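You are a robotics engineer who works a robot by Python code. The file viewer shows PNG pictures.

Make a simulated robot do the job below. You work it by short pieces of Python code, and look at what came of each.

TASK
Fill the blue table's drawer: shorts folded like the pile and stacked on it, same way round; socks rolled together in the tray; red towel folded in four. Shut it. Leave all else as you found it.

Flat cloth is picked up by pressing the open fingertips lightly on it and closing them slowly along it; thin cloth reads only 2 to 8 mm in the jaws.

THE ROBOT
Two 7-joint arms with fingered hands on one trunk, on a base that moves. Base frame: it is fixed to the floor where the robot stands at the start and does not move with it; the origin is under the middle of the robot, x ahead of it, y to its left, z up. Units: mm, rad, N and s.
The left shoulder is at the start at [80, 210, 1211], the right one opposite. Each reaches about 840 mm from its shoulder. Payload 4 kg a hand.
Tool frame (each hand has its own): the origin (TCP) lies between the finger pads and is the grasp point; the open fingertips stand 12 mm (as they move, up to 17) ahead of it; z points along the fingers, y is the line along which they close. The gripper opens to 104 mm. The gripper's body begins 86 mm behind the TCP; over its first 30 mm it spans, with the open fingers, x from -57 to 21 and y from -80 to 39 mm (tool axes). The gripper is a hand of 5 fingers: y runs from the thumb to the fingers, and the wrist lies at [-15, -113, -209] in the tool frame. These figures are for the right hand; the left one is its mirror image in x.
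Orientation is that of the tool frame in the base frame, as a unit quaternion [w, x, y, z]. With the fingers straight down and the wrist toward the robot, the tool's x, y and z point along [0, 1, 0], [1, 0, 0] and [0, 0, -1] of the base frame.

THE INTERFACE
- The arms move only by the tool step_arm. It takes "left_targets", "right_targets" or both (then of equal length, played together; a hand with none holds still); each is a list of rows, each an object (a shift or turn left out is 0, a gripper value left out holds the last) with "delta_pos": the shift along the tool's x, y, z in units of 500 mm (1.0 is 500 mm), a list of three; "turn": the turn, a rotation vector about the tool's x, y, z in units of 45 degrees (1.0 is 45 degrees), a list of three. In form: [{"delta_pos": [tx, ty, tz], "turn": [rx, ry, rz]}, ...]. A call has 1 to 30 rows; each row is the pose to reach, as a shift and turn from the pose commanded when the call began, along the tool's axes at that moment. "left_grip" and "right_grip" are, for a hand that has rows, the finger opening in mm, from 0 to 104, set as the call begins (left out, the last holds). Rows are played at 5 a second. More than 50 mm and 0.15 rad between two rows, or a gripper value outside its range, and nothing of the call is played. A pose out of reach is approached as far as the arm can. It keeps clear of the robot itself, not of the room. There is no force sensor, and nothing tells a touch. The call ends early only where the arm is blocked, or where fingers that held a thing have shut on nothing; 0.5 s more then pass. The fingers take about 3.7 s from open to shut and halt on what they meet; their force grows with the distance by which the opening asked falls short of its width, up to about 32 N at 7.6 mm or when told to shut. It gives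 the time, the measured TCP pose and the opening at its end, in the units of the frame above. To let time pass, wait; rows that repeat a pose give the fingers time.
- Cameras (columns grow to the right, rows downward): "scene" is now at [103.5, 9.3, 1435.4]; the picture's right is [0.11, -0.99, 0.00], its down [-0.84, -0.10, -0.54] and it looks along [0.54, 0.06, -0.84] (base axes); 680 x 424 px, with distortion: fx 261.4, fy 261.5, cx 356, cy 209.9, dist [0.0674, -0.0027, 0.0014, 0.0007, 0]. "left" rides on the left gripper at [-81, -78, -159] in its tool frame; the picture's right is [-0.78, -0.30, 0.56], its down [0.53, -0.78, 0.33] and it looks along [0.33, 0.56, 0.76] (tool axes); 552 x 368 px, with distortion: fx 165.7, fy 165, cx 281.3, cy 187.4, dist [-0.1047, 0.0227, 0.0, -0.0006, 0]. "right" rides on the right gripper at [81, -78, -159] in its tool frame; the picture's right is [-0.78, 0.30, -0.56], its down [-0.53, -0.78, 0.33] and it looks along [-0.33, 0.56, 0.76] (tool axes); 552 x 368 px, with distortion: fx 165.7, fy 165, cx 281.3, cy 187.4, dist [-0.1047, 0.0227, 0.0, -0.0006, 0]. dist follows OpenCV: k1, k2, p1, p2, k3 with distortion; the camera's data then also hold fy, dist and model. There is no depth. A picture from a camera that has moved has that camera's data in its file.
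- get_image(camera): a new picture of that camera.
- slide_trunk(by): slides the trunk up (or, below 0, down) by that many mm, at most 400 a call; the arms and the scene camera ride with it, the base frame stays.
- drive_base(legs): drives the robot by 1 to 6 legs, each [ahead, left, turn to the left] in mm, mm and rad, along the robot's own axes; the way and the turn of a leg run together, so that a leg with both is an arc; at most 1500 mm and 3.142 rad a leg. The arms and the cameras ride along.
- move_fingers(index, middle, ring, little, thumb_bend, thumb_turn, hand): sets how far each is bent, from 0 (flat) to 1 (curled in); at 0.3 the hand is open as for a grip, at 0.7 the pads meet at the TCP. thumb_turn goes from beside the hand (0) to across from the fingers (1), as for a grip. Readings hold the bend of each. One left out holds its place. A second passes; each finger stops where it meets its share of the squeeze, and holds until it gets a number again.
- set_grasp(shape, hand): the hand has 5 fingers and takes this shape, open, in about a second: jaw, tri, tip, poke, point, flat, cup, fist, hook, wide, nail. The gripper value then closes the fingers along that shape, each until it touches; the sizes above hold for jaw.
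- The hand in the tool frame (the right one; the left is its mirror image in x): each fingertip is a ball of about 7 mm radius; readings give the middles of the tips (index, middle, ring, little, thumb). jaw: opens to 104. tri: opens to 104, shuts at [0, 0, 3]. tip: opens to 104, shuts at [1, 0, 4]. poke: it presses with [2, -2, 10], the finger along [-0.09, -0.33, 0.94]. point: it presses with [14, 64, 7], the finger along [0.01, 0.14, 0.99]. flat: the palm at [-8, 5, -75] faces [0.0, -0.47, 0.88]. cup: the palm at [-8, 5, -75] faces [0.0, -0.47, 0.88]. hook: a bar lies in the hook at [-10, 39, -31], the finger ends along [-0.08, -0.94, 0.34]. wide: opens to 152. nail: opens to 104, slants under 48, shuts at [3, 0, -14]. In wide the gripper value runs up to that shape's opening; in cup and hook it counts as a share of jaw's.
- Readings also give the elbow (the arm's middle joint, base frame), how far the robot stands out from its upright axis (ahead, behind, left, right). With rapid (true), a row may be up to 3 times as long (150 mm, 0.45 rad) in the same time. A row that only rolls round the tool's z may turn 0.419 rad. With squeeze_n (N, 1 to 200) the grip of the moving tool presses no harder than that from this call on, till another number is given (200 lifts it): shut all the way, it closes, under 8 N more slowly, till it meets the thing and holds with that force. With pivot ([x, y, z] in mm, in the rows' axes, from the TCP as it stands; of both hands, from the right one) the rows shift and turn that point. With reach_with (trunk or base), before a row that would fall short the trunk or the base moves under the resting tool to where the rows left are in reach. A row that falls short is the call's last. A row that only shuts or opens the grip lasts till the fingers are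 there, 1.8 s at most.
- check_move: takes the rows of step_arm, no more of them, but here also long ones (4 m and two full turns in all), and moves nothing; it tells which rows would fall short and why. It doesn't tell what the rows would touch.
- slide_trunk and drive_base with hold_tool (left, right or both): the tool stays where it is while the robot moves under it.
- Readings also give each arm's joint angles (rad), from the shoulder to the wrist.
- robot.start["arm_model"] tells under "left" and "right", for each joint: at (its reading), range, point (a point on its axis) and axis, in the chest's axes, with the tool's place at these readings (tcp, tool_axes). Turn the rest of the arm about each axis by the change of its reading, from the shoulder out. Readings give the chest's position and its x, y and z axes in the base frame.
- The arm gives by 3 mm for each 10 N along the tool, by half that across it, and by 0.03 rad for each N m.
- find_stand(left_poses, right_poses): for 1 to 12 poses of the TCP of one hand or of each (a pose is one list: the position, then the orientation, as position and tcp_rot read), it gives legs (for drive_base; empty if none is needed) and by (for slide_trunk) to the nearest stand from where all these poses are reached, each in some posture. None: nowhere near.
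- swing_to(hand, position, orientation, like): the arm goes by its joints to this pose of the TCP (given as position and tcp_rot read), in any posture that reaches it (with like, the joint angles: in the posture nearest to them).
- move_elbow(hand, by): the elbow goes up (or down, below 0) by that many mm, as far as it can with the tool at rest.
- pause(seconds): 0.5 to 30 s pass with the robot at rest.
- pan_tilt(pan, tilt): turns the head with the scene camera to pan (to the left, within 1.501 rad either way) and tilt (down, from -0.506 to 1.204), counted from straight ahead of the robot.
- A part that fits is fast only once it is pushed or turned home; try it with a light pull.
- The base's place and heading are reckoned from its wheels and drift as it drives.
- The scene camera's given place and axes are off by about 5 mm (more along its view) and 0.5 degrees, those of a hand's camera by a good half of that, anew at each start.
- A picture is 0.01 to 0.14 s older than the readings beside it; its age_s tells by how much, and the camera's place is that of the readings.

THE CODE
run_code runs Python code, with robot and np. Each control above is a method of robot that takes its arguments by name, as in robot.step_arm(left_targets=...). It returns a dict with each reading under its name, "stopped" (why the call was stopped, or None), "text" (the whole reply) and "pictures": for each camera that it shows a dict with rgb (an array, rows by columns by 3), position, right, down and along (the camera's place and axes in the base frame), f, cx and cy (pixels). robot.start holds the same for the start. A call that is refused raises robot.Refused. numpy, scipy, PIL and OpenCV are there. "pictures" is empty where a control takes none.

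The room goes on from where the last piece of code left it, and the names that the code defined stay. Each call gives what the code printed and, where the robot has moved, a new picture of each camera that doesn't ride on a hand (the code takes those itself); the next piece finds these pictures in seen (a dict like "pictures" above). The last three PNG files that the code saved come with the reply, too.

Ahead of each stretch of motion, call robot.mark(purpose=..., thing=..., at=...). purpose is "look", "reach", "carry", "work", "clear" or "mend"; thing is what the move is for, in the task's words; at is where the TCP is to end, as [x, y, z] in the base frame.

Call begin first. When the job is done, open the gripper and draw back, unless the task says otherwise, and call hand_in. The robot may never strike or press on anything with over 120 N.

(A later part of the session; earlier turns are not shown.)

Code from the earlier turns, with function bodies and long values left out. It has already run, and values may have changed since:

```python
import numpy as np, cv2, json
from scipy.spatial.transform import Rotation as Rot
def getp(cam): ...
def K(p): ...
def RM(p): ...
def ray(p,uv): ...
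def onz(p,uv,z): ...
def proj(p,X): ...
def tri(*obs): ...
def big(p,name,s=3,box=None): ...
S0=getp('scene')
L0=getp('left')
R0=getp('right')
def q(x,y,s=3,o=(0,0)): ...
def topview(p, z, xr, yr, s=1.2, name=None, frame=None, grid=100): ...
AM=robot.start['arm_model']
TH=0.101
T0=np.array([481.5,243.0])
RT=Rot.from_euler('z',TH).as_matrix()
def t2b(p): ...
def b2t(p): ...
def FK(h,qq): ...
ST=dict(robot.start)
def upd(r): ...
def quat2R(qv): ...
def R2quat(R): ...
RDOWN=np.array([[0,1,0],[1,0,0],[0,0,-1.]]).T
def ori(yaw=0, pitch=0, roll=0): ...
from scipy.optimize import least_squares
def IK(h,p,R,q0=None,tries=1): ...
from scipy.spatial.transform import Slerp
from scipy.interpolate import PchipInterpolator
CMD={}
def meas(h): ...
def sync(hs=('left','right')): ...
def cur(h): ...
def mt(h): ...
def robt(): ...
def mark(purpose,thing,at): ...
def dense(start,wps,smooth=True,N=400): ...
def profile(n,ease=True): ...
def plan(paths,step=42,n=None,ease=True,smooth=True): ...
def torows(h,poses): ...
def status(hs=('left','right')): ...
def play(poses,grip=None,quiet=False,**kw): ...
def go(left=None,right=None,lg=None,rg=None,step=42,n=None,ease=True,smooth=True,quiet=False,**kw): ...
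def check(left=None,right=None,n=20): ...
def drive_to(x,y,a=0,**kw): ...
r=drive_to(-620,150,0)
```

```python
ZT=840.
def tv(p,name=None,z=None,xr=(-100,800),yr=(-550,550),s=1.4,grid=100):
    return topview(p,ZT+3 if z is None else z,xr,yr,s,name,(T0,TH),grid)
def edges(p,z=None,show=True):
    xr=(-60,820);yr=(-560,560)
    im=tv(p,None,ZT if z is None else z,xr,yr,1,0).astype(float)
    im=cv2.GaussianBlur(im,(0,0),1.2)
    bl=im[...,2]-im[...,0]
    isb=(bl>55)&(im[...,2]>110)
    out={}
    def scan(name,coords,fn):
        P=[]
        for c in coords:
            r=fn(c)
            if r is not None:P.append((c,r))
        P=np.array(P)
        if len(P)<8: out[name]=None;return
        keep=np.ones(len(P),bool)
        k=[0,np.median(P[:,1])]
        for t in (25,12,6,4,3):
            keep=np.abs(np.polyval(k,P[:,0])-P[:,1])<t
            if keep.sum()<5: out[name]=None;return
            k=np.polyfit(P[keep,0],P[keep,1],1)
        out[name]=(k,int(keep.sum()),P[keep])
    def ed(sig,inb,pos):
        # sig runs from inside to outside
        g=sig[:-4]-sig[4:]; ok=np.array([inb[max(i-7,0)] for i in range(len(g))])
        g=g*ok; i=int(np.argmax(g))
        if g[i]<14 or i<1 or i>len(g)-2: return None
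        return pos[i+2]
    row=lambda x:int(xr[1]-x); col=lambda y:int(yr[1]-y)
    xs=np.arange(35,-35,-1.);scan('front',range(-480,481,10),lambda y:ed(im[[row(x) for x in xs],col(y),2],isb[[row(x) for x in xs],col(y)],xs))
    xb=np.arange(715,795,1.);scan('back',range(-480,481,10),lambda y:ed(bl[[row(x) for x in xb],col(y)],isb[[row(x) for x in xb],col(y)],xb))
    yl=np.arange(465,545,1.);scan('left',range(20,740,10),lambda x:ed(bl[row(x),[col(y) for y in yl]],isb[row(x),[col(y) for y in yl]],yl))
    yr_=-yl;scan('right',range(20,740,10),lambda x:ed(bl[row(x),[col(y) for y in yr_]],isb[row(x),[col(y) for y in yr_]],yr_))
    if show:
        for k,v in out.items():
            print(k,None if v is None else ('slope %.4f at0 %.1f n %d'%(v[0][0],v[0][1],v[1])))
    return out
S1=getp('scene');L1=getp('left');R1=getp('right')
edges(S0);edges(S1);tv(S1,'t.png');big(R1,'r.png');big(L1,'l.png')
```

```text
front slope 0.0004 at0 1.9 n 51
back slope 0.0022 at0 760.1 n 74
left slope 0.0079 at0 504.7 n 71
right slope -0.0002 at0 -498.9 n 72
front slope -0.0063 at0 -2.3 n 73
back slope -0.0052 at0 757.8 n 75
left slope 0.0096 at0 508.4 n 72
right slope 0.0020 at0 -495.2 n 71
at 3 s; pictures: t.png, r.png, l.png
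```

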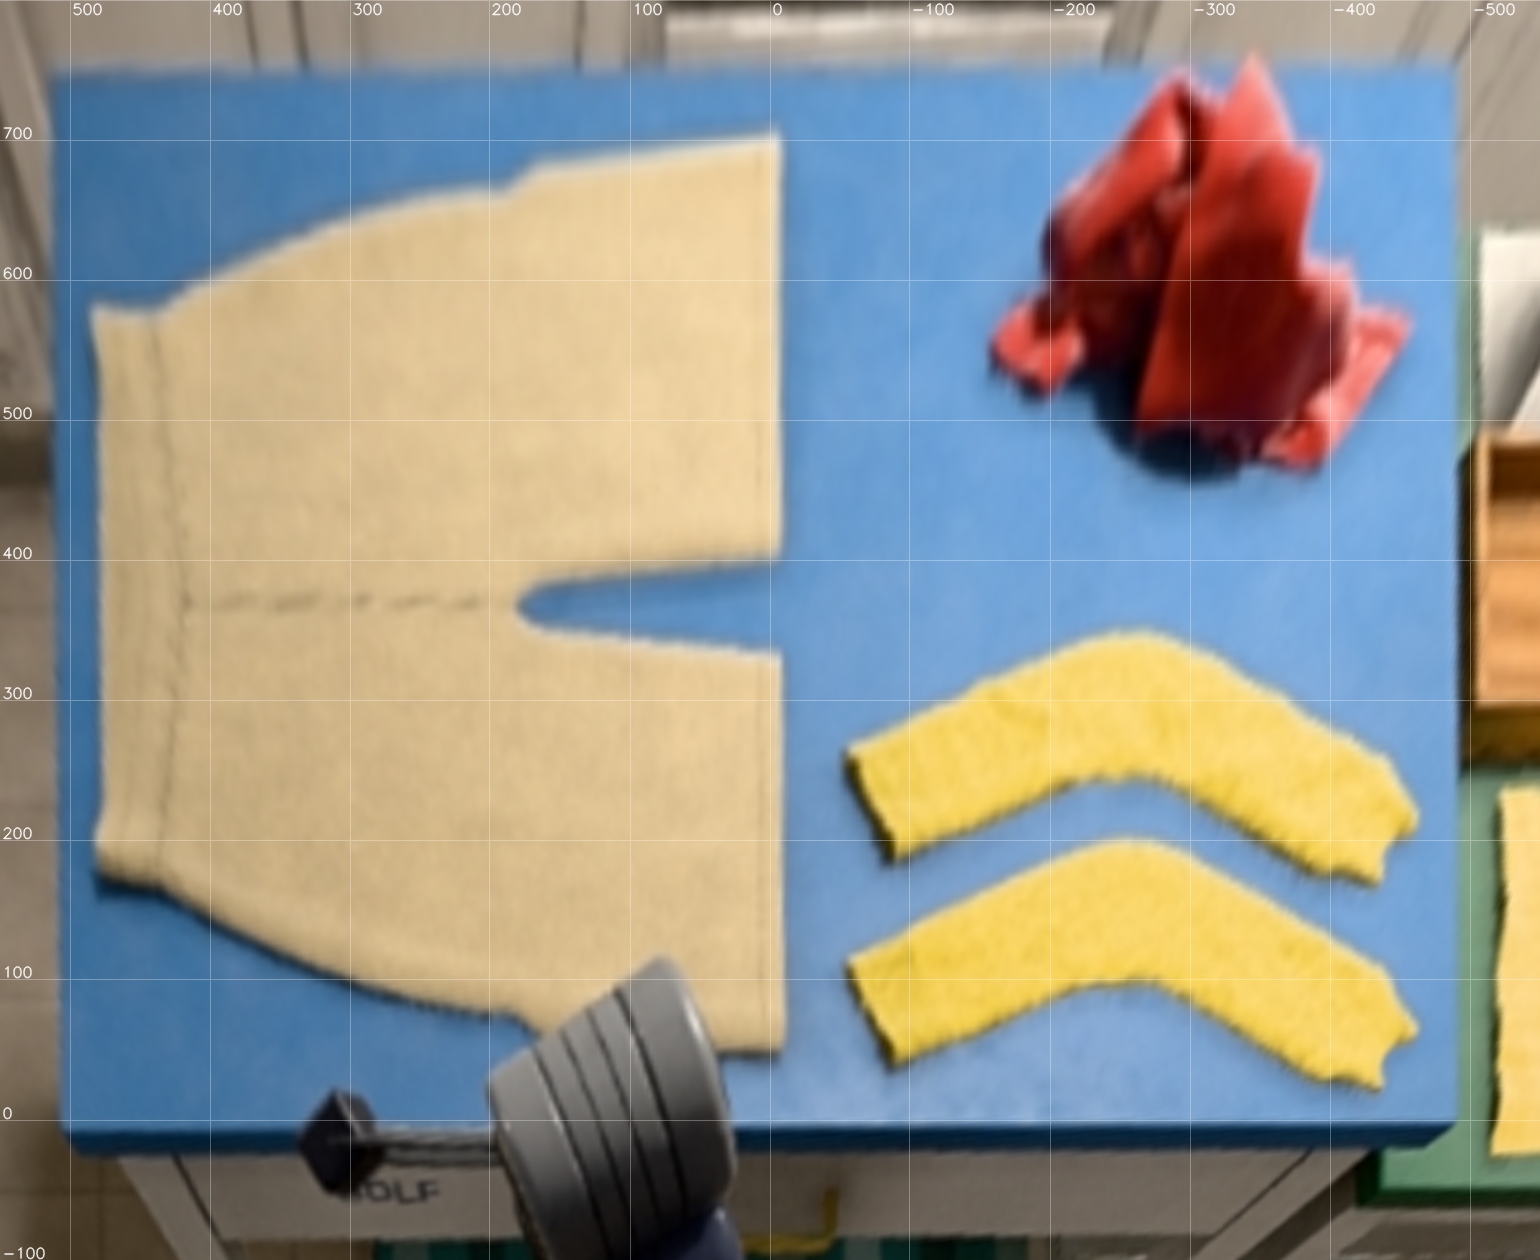

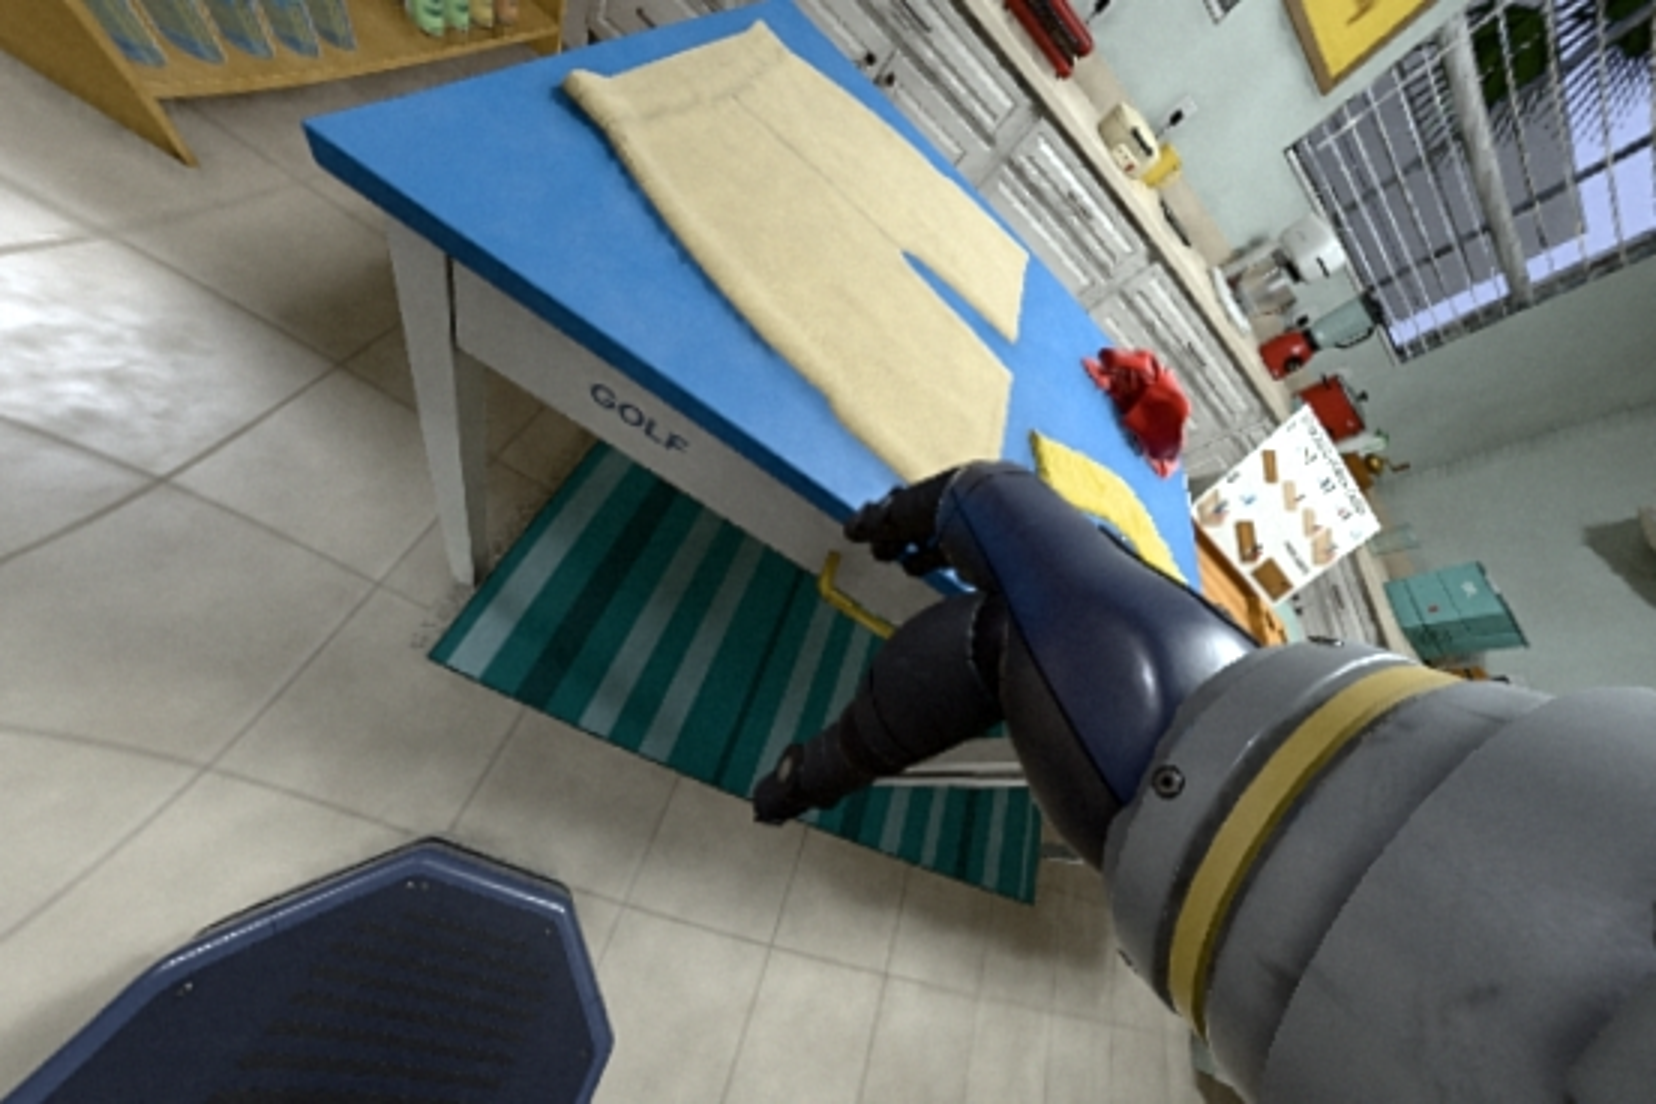

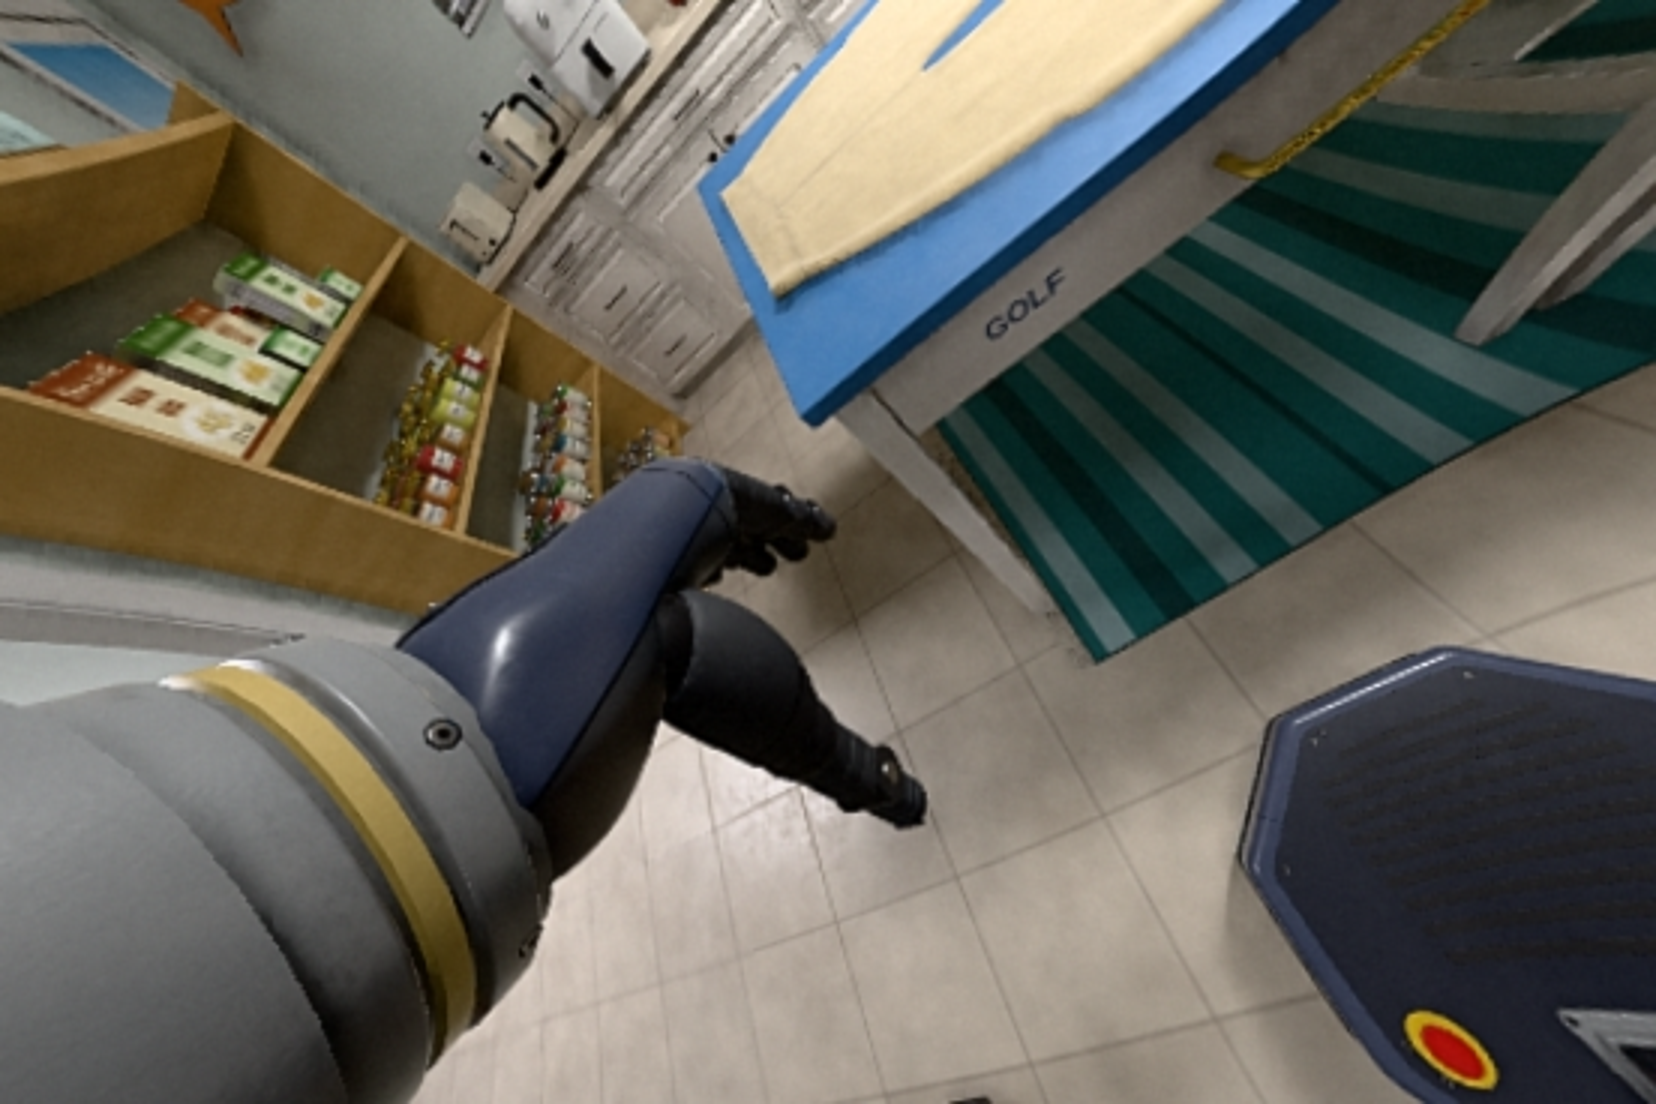

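```python
def trit(*o):
    X,e=tri(*o); return b2t(X),e
print('FL top',trit((L1,q(803,415)),(R1,q(302,122))),'FL bottom',trit((L1,q(815,427)),(R1,q(317,165))))
print('FL top+scene',trit((L1,q(803,415)),(R1,q(302,122)),(S1,(262.7,164))))
print('crotch',trit((L1,q(921,71)),(R1,q(901,251))))
print('handle foot',trit((L1,q(1220,160)),(R1,q(833,555))),'corner',trit((L1,q(1258,171)),(R1,q(825,587))))
print('drawer corner BL',trit((L1,q(919,436)),(R1,q(456,347))),'TL',trit((L1,q(873,388)),(R1,q(453,260))))
print('waist near',trit((L1,q(776,293)),(R1,q(563,80))),'far',trit((L1,q(721,193)),(R1,q(760,21))))
check(right=[([-170,60,870],ori(0,35)),([-110,10,785],ori(0,72)),([-18,10,762],None),([-400,10,762],None)],n=24)
```

```text
FL top (array([-16.9, 501.2, 846.3]), [0.2, 0.2]) FL bottom (array([-16.4, 502. , 825.5]), [1.2, 1.2])
FL top+scene (array([-13.3, 502.3, 845.5]), [1.7, 2.2, 3.6])
crotch (array([336.7, 196.1, 853.5]), [2.0, 2.0])
handle foot (array([ -3.2, 104. , 776.1]), [0.7, 0.7]) corner (array([-33. ,  97.2, 771.3]), [2.1, 2.1])
drawer corner BL (array([ -2.1, 438.5, 719.7]), [0.4, 0.4]) TL (array([  4.1, 442. , 801.1]), [1.6, 1.6])
waist near (array([143.7, 468.6, 865.5]), [0.8, 0.8]) far (array([512.5, 477. , 863.3]), [1.6, 1.6])
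right hand would fall short: row 19, 20, 21, 22, 23, 24 (row 19: joint 3 at its end (1 is at the shoulder); short by 34.0 mm and 0.0 rad; another posture of the arm reaches the last pose; with reach_with the robot looks for a place from which the rows are in reach)
right fingertips at the last pose, as now bent (base frame): [[102.0, 220.0, 816.0], [105.0, 203.0, 817.0], [103.0, 186.0, 818.0], [86.0, 169.0, 822.0], [66.0, 211.0, 705.0]]
at 3 s; pictures: scene
```

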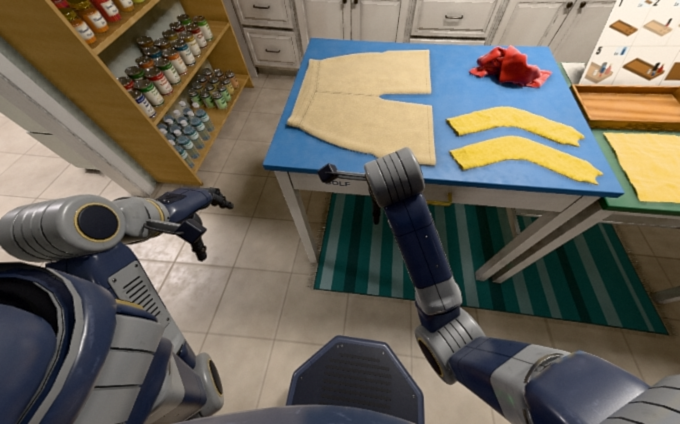

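```python
def chk(left=None,right=None,n=24):
    paths={h:w for h,w in (('left',left),('right',right)) if w is not None}
    ps=plan(paths,n=n,ease=False)
    r=robot.check_move(**{h+'_targets':torows(h,ps[h]) for h in ps})
    t=[l for l in r['text'].split('\n') if 'fingertips' not in l]
    import re
    m=re.search(r'\(row (\d+)',r['text'])
    print(' | '.join(t)[:260], '' if not m else [ps[h][int(m.group(1))-1][0] for h in ps])
for dz in (0,80,150,220):
  for pit in (72,60):
    print(dz,pit,end=' ')
    chk(right=[([-170,60,870+dz*.7],ori(0,35)),([-110,10,785+dz],ori(0,pit)),([-25,10,768+dz],None),([-400,10,768+dz],None)])
```

```text
0 72 right hand would fall short: row 19, 20, 21, 22, 23, 24 (row 19: joint 3 at its end (1 is at the shoulder); short by 38.0 mm and 0.0 rad; another posture of the arm reaches the last pose; with reach_with the robot looks for a place from which the rows are in r [array([-216.5,   10. ,  768. ])]
0 60 every row is in reach 
80 72 right hand would fall short: row 18, 19, 20, 21, 22, 23, 24 (row 18: joint 3 at its end (1 is at the shoulder); short by 23.0 mm and 0.0 rad; another posture of the arm reaches the last pose; with reach_with the robot looks for a place from which the rows are  [array([-179.8,   10. ,  848. ])]
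80 60 every row is in reach 
150 72 every row is in reach 
150 60 every row is in reach 
220 72 every row is in reach 
220 60 every row is in reach
at 3 s; pictures: scene
```

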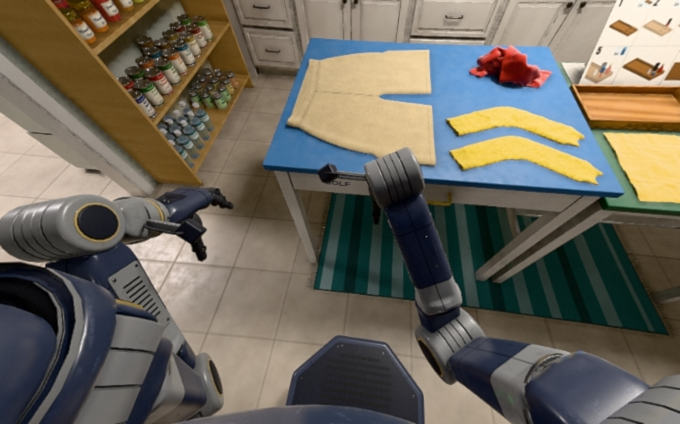

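```python
mark('reach','drawer handle',[-25,15,766])
go(right=[([-165,75,880],ori(0,30)),([-105,18,808],ori(0,60))],rg=40)
R2=getp('right');S2=getp('scene');L2=getp('left');big(R2,'r.png');big(S2,'s.png')
print(ST['right_fingertips'])
```

```text
right at [-105.7   17.   808.1] err [-0.7 -1.   0.1] ang 0.2 open 39.2 elbow [-601. -111.  923.] q [ -47.  -13.   22.   77. -136.  -40.  145.]
[[6.1, 27.0, 3.6], [-11.8, 26.5, 4.0], [-26.7, 28.1, -0.5], [-42.5, 29.1, -12.5], [-0.2, -28.4, 2.7]]
at 6 s; pictures: scene, r.png
```

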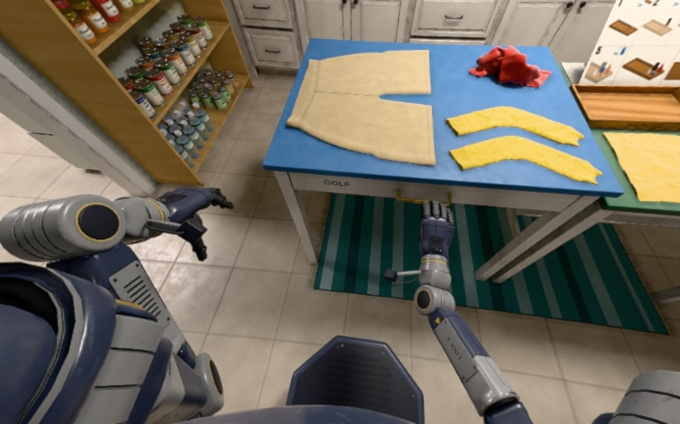

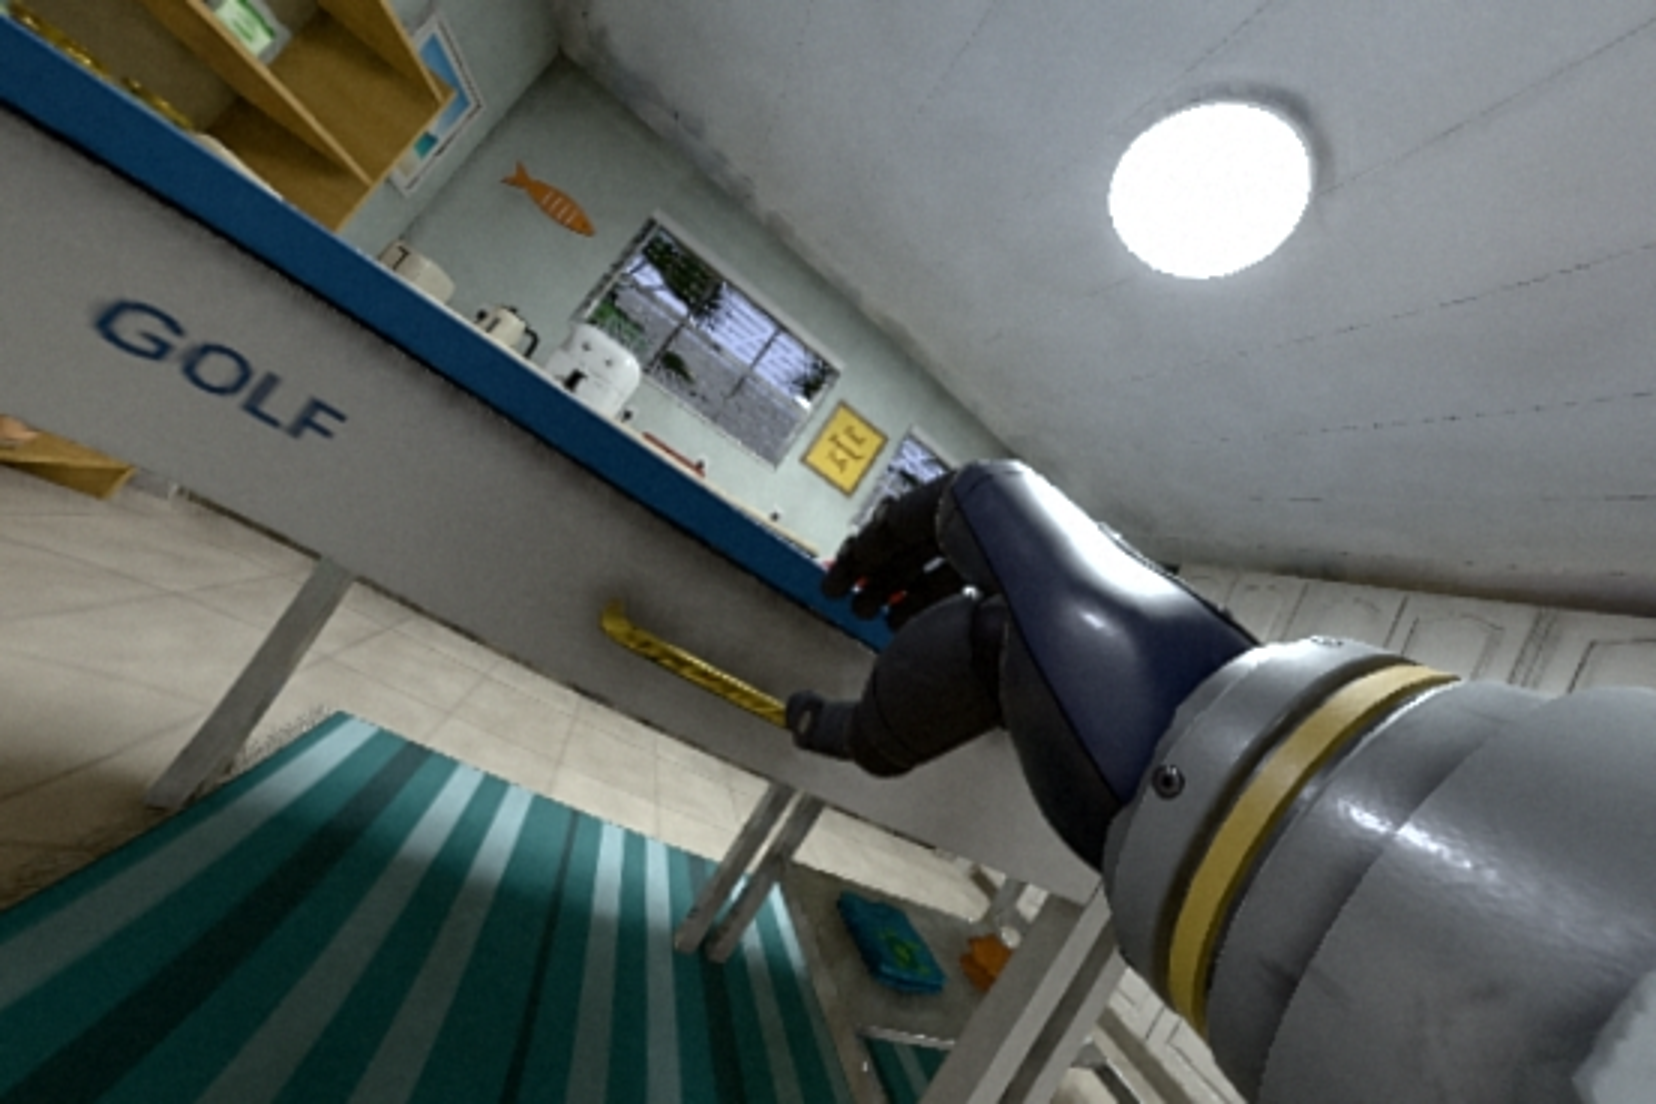

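```python
def xz(obs):
    # line along table y: intersect planes, in the (x,z) plane
    A=[];b=[]
    for p,uv in obs:
        o=b2t(p['position']);d=ray(p,uv)[0]@RT
        n=np.array([d[2],-d[0]]);n/=np.linalg.norm(n);A.append(n);b.append(n@o[[0,2]])
    A=np.array(A);b=np.array(b);s=np.linalg.lstsq(A,b,rcond=None)[0];return s,(A@s-b)
big(S2,'c.png',10,(370,165,480,225))
print(b2t(R2['position']))
for uv in [(700,490),(560,385),(400,279),(300,213)]:
    o=b2t(R2['position']);d=ray(R2,q(*uv))[0]@RT;print('top edge at x=-10',o+d*(-10-o[0])/d[0])
for uv in [(700,545),(560,449),(400,345),(300,282)]:
    o=b2t(R2['position']);d=ray(R2,q(*uv))[0]@RT;print('bottom edge at x=-10',o+d*(-10-o[0])/d[0])
for uv in [(640,643),(700,674),(770,709)]:
    o=b2t(R2['position']);d=ray(R2,q(*uv))[0]@RT;print('bar at x=-30',o+d*(-30-o[0])/d[0])
for uv in [(200,497),(500,651),(700,747)]:
    o=b2t(R2['position']);d=ray(R2,q(*uv))[0]@RT;print('drawer bottom at x=3',o+d*(3-o[0])/d[0])
```

```text
[-282.    98.9  820.4]
top edge at x=-10 [-10.   90.5 838. ]
top edge at x=-10 [-10.  174.2 842.6]
top edge at x=-10 [-10.  255.4 841.7]
top edge at x=-10 [-10.  297.3 841.3]
bottom edge at x=-10 [-10.   74.6 813.6]
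bottom edge at x=-10 [-10.  157.3 816.5]
bottom edge at x=-10 [-10.  239.4 816.6]
bottom edge at x=-10 [-10.  283.  816.2]
bar at x=-30 [-30.   74.6 758. ]
bar at x=-30 [-30.   41.  758.5]
bar at x=-30 [-30.   -1.6 759.4]
drawer bottom at x=3 [  3.  271.9 710.7]
drawer bottom at x=3 [  3.  129.9 710.8]
drawer bottom at x=3 [  3.    9.7 712.2]
at 6 s; pictures: c.png
```

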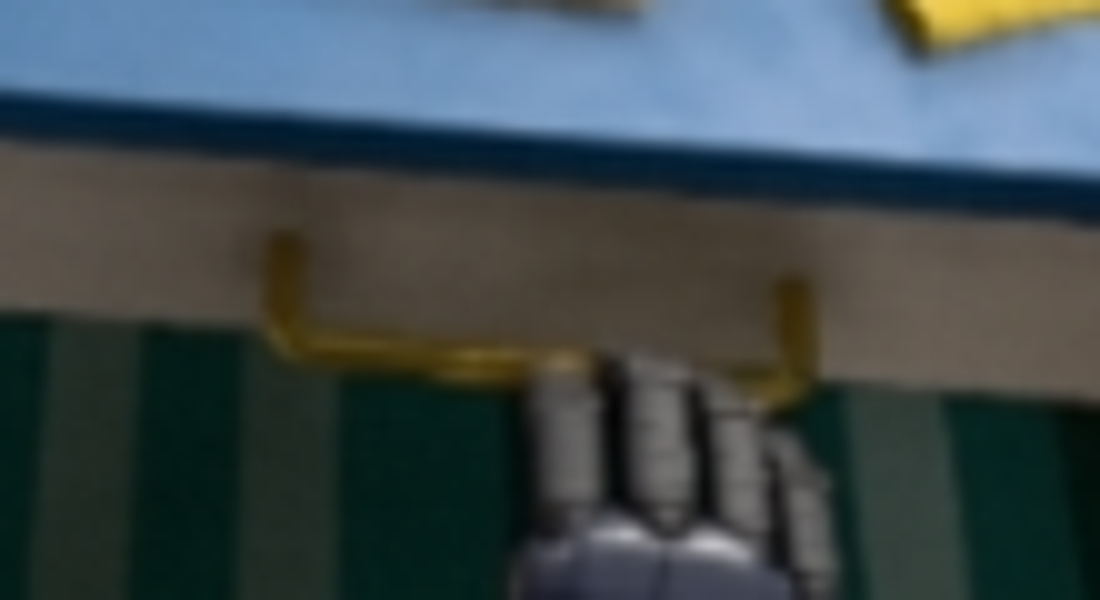

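```python
c=lambda x,y:q(x,y,10,(370,165))
print('bar',xz([(S2,c(420,358)),(R2,q(700,674))]),xz([(S2,c(420,358)),(R2,q(700,674)),(R1,q(860,614)),(L1,q(1370,92))]))
print('top',xz([(S2,c(400,118)),(R2,q(400,279))]),xz([(R1,q(600,325)),(R2,q(400,279))]))
print('drawer bottom',xz([(S2,c(200,325)),(R2,q(500,651))]),xz([(R1,q(600,438)),(R2,q(500,651))]))
for n,uv,z in (('Lfoot',c(285,238),759),('Rfoot',c(793,285),759),('Lc',c(285,345),759),('Rc',c(800,390),759)): print(n,b2t(onz(S2,uv,z)))
tips=[CMD['right'][0]+CMD['right'][1]@np.array(t) for t in ST['right_fingertips']]
print(proj(S2,tips),[c(565,385),c(650,380),c(722,402),c(785,445)])
```

```text
bar (array([-27.7, 758. ]), array([0., 0.])) (array([-26.8, 757.7]), array([-0.6,  0.1,  0.5,  0. ]))
top (array([ -3. , 842.3]), array([-0.,  0.])) (array([ -5.8, 842.1]), array([0., 0.]))
drawer bottom (array([ 14.9, 706.2]), array([-0.,  0.])) (array([  9.2, 708.4]), array([0., 0.]))
Lfoot [ 14.2  87.2 759. ]
Rfoot [ 13.1 -72.9 759. ]
Lc [-28.2  86.  759. ]
Rc [-27.6 -72.  759. ]
[[423.4 204.1]
 [429.9 204.8]
 [435.8 205.5]
 [442.6 207.7]
 [422.3 221.7]] [(426.05, 203.05), (434.55, 202.55), (441.75, 204.75), (448.05, 209.05)]
at 6 s; pictures: none, as the robot has not moved
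```

```python
def grip(left=None,right=None,n=3,**kw):
    g={h:v for h,v in (('left',left),('right',right)) if v is not None}
    return play({h:[cur(h)]*n for h in g},g,**kw)
go(right=[([-20,20,754],None)],step=30)
grip(right=0,n=3)
print(ST['right_fingertips'])
big(getp('right'),'r.png',2)
```

```text
right at [-21.1  18.9 753.9] err [-1.1 -1.1 -0.1] ang 0.2 open 39.2 elbow [-516.  -44.  912.] q [ -18.    8.    8.   48. -165.  -43.  166.]
right at [-18.6  18.5 752. ] err [ 1.4 -1.5 -2. ] ang 0.9 open 0.0 elbow [-513.  -43.  912.] q [ -18.    9.    8.   47. -165.  -43.  166.]
[[6.0, 3.7, 2.5], [-10.9, 4.2, 3.2], [-28.9, 7.3, 0.6], [-43.3, 7.0, -11.9], [0.1, -8.0, 3.2]]
at 10 s; pictures: scene, r.png
```

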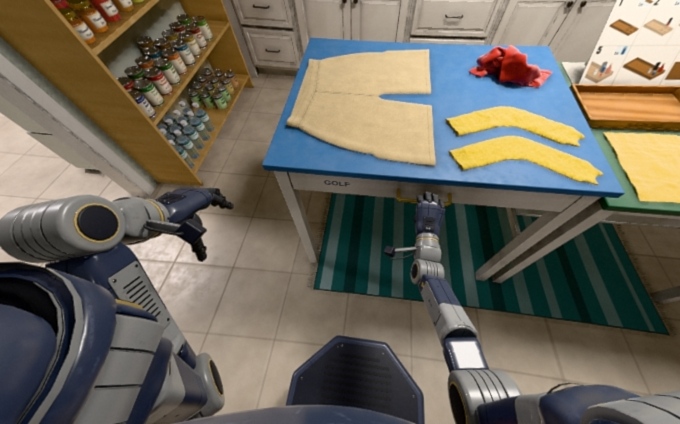

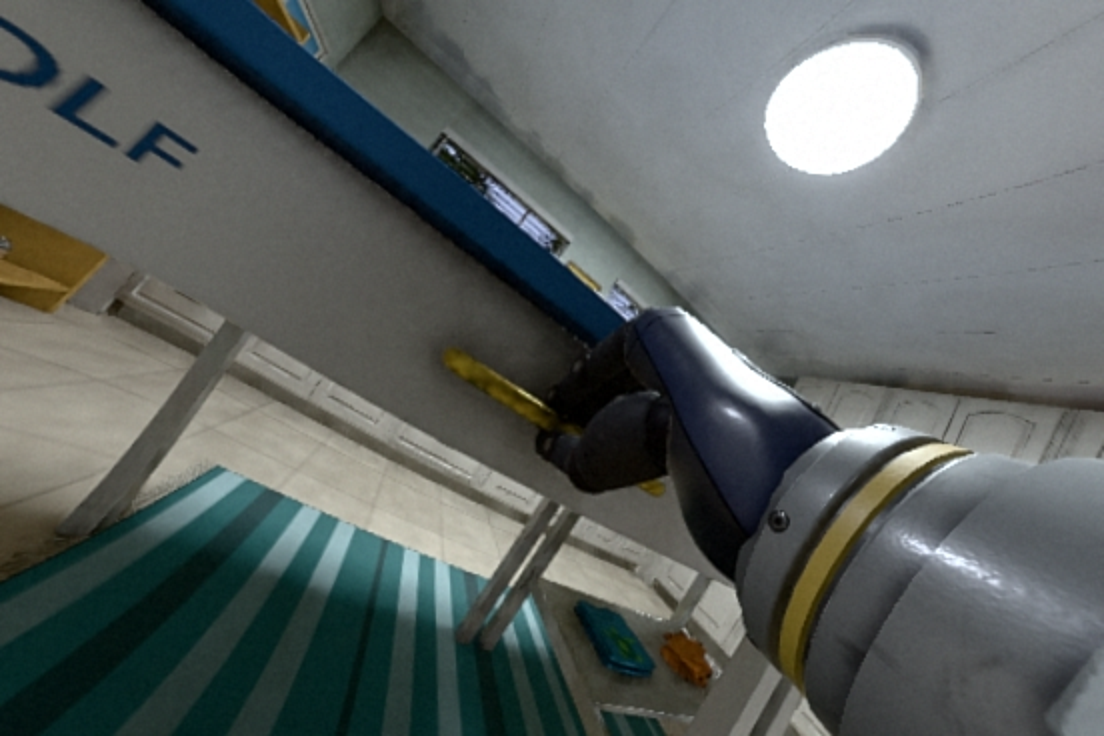

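```python
mark('work','drawer',[-280,20,753])
go(right=[([-280,20,753],None)],step=28)
S3=getp('scene');big(S3,'s.png')
```

```text
right at [-277.4   13.7  751.8] err [ 2.6 -6.3 -1.2] ang 1.0 open 0.0 elbow [-672. -157.  963.] q [ -37.  -30.   -7.   74. -134.  -67.  147.]
at 12 s; pictures: scene
```

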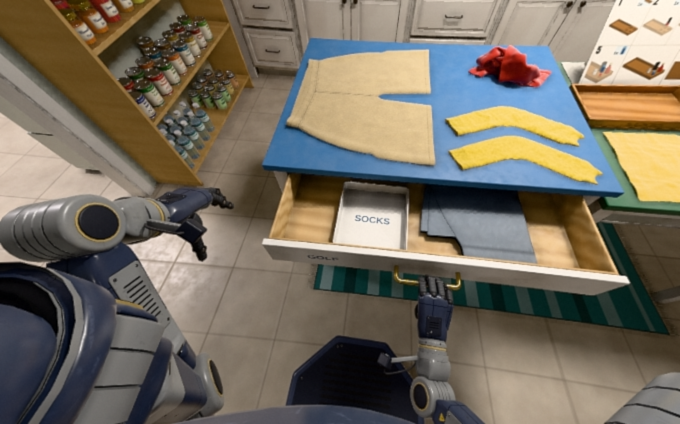

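```python
big(S3,'c.png',5,(260,150,640,310))
tv(S3,'t.png',z=740,xr=(-330,200),yr=(-500,500),s=1.6)
chk(right=[([-420,17,753],None)],n=10)
```

```text
every row is in reach
at 12 s; pictures: scene, c.png, t.png
```

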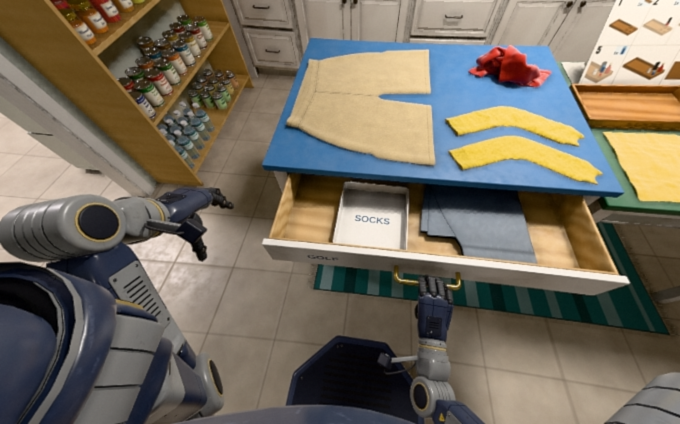

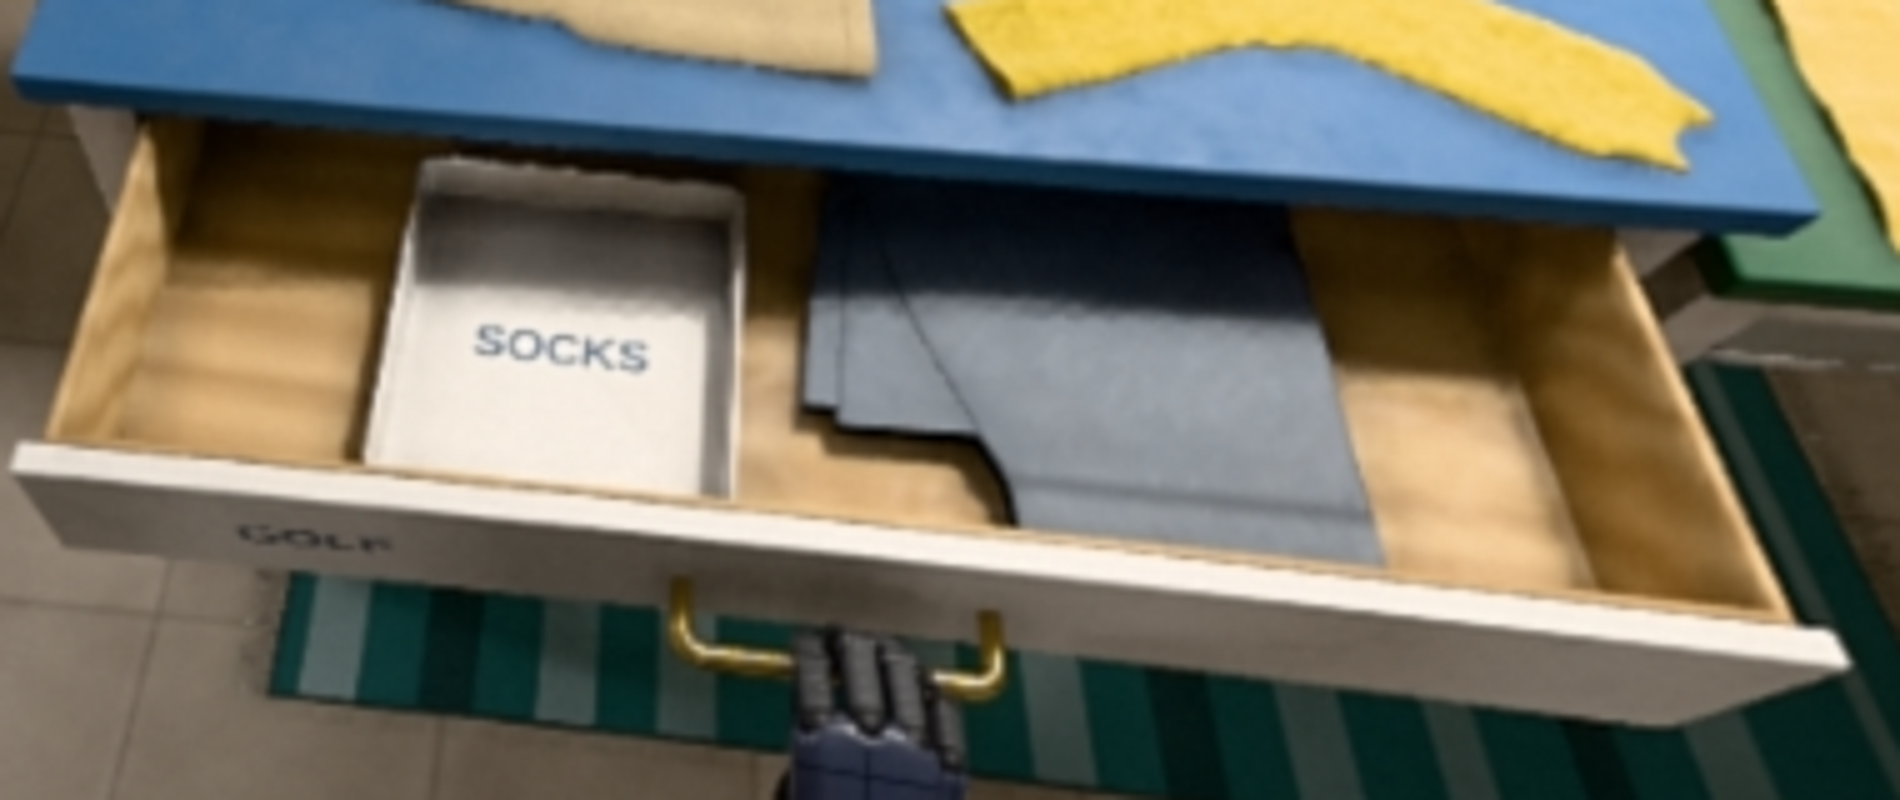

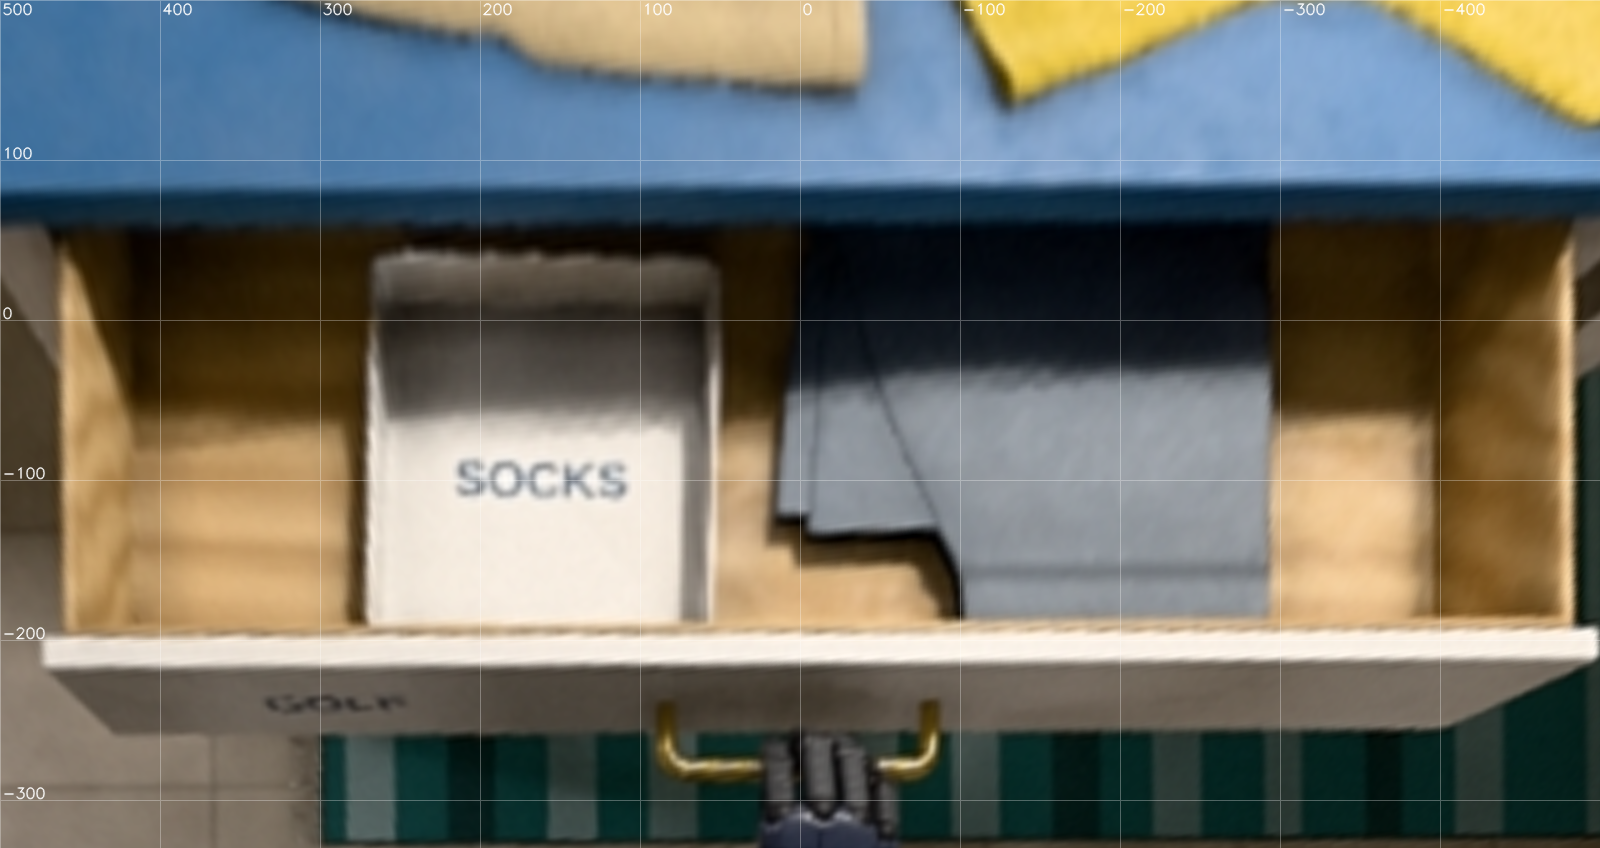

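```python
mark('work','drawer',[-350,13,752])
go(right=[([-350,13,752],None)],step=14)
S4=getp('scene');big(S4,'c.png',5,(260,150,640,350))
```

```text
right at [-347.2   11.8  751.7] err [ 2.8 -1.2 -0.3] ang 0.9 open 0.0 elbow [-696. -170.  983.] q [ -35.  -37.  -15.   73. -135.  -77.  147.]
at 14 s; pictures: scene, c.png
```

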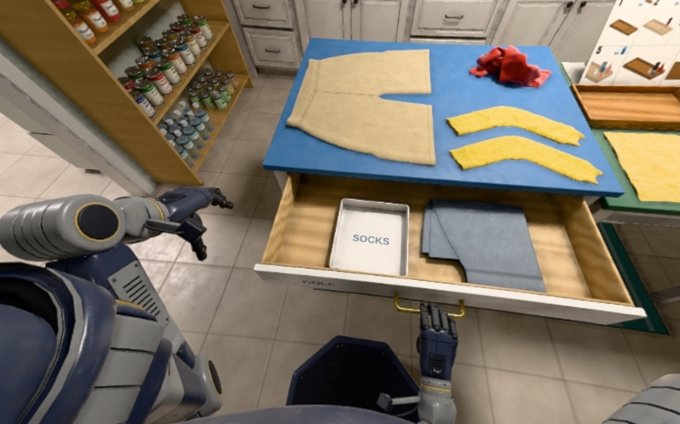

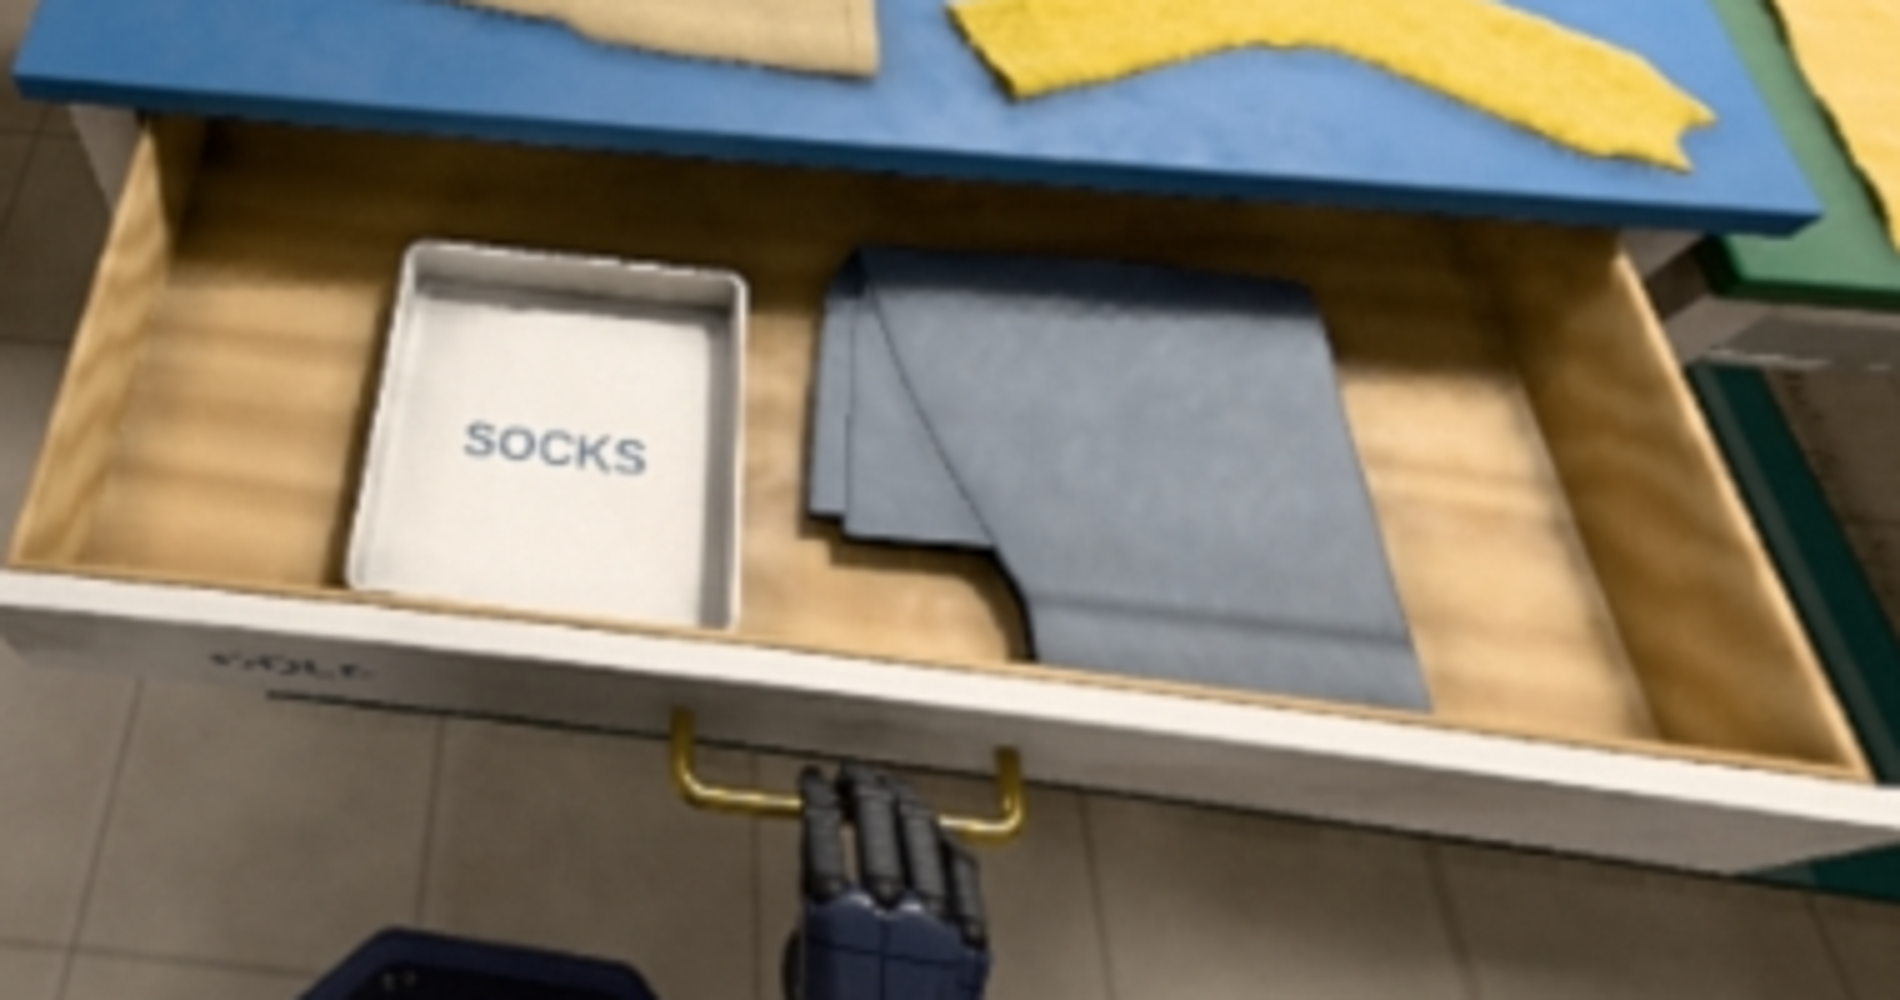

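```python
L4=getp('left');big(L4,'l.png')
def avg(cam,n=6):
    ps=[getp(cam) for _ in range(n)];p=dict(ps[-1]);p['rgb']=np.mean([x['rgb'] for x in ps],0).round().astype('u1');return p
S4=avg('scene')
tv(S4,'t.png',z=730,xr=(-330,100),yr=(-450,450),s=2,grid=50)
c=lambda x,y:q(x,y,5,(260,150))
for n,uv in dict(backL=(862,248),backR=(1310,288),hem1=(812,513),hem2=(845,535),wbL=(1028,595),wbR=(1408,640),wL=(1036,660),wR=(1430,708)).items(): print(n,b2t(onz(S4,c(*uv),735)))
```

```text
backL [  0.2 -25.5 735. ]
backR [  -0.1 -297.1  735. ]
hem1 [-190.2   11.   735. ]
hem2 [-201.4   -7.1  735. ]
wbL [-224.6 -104.1  735. ]
wbR [-224.2 -295.6  735. ]
wL [-260.5 -103.9  735. ]
wR [-259.5 -296.5  735. ]
at 14 s; pictures: l.png, t.png
```

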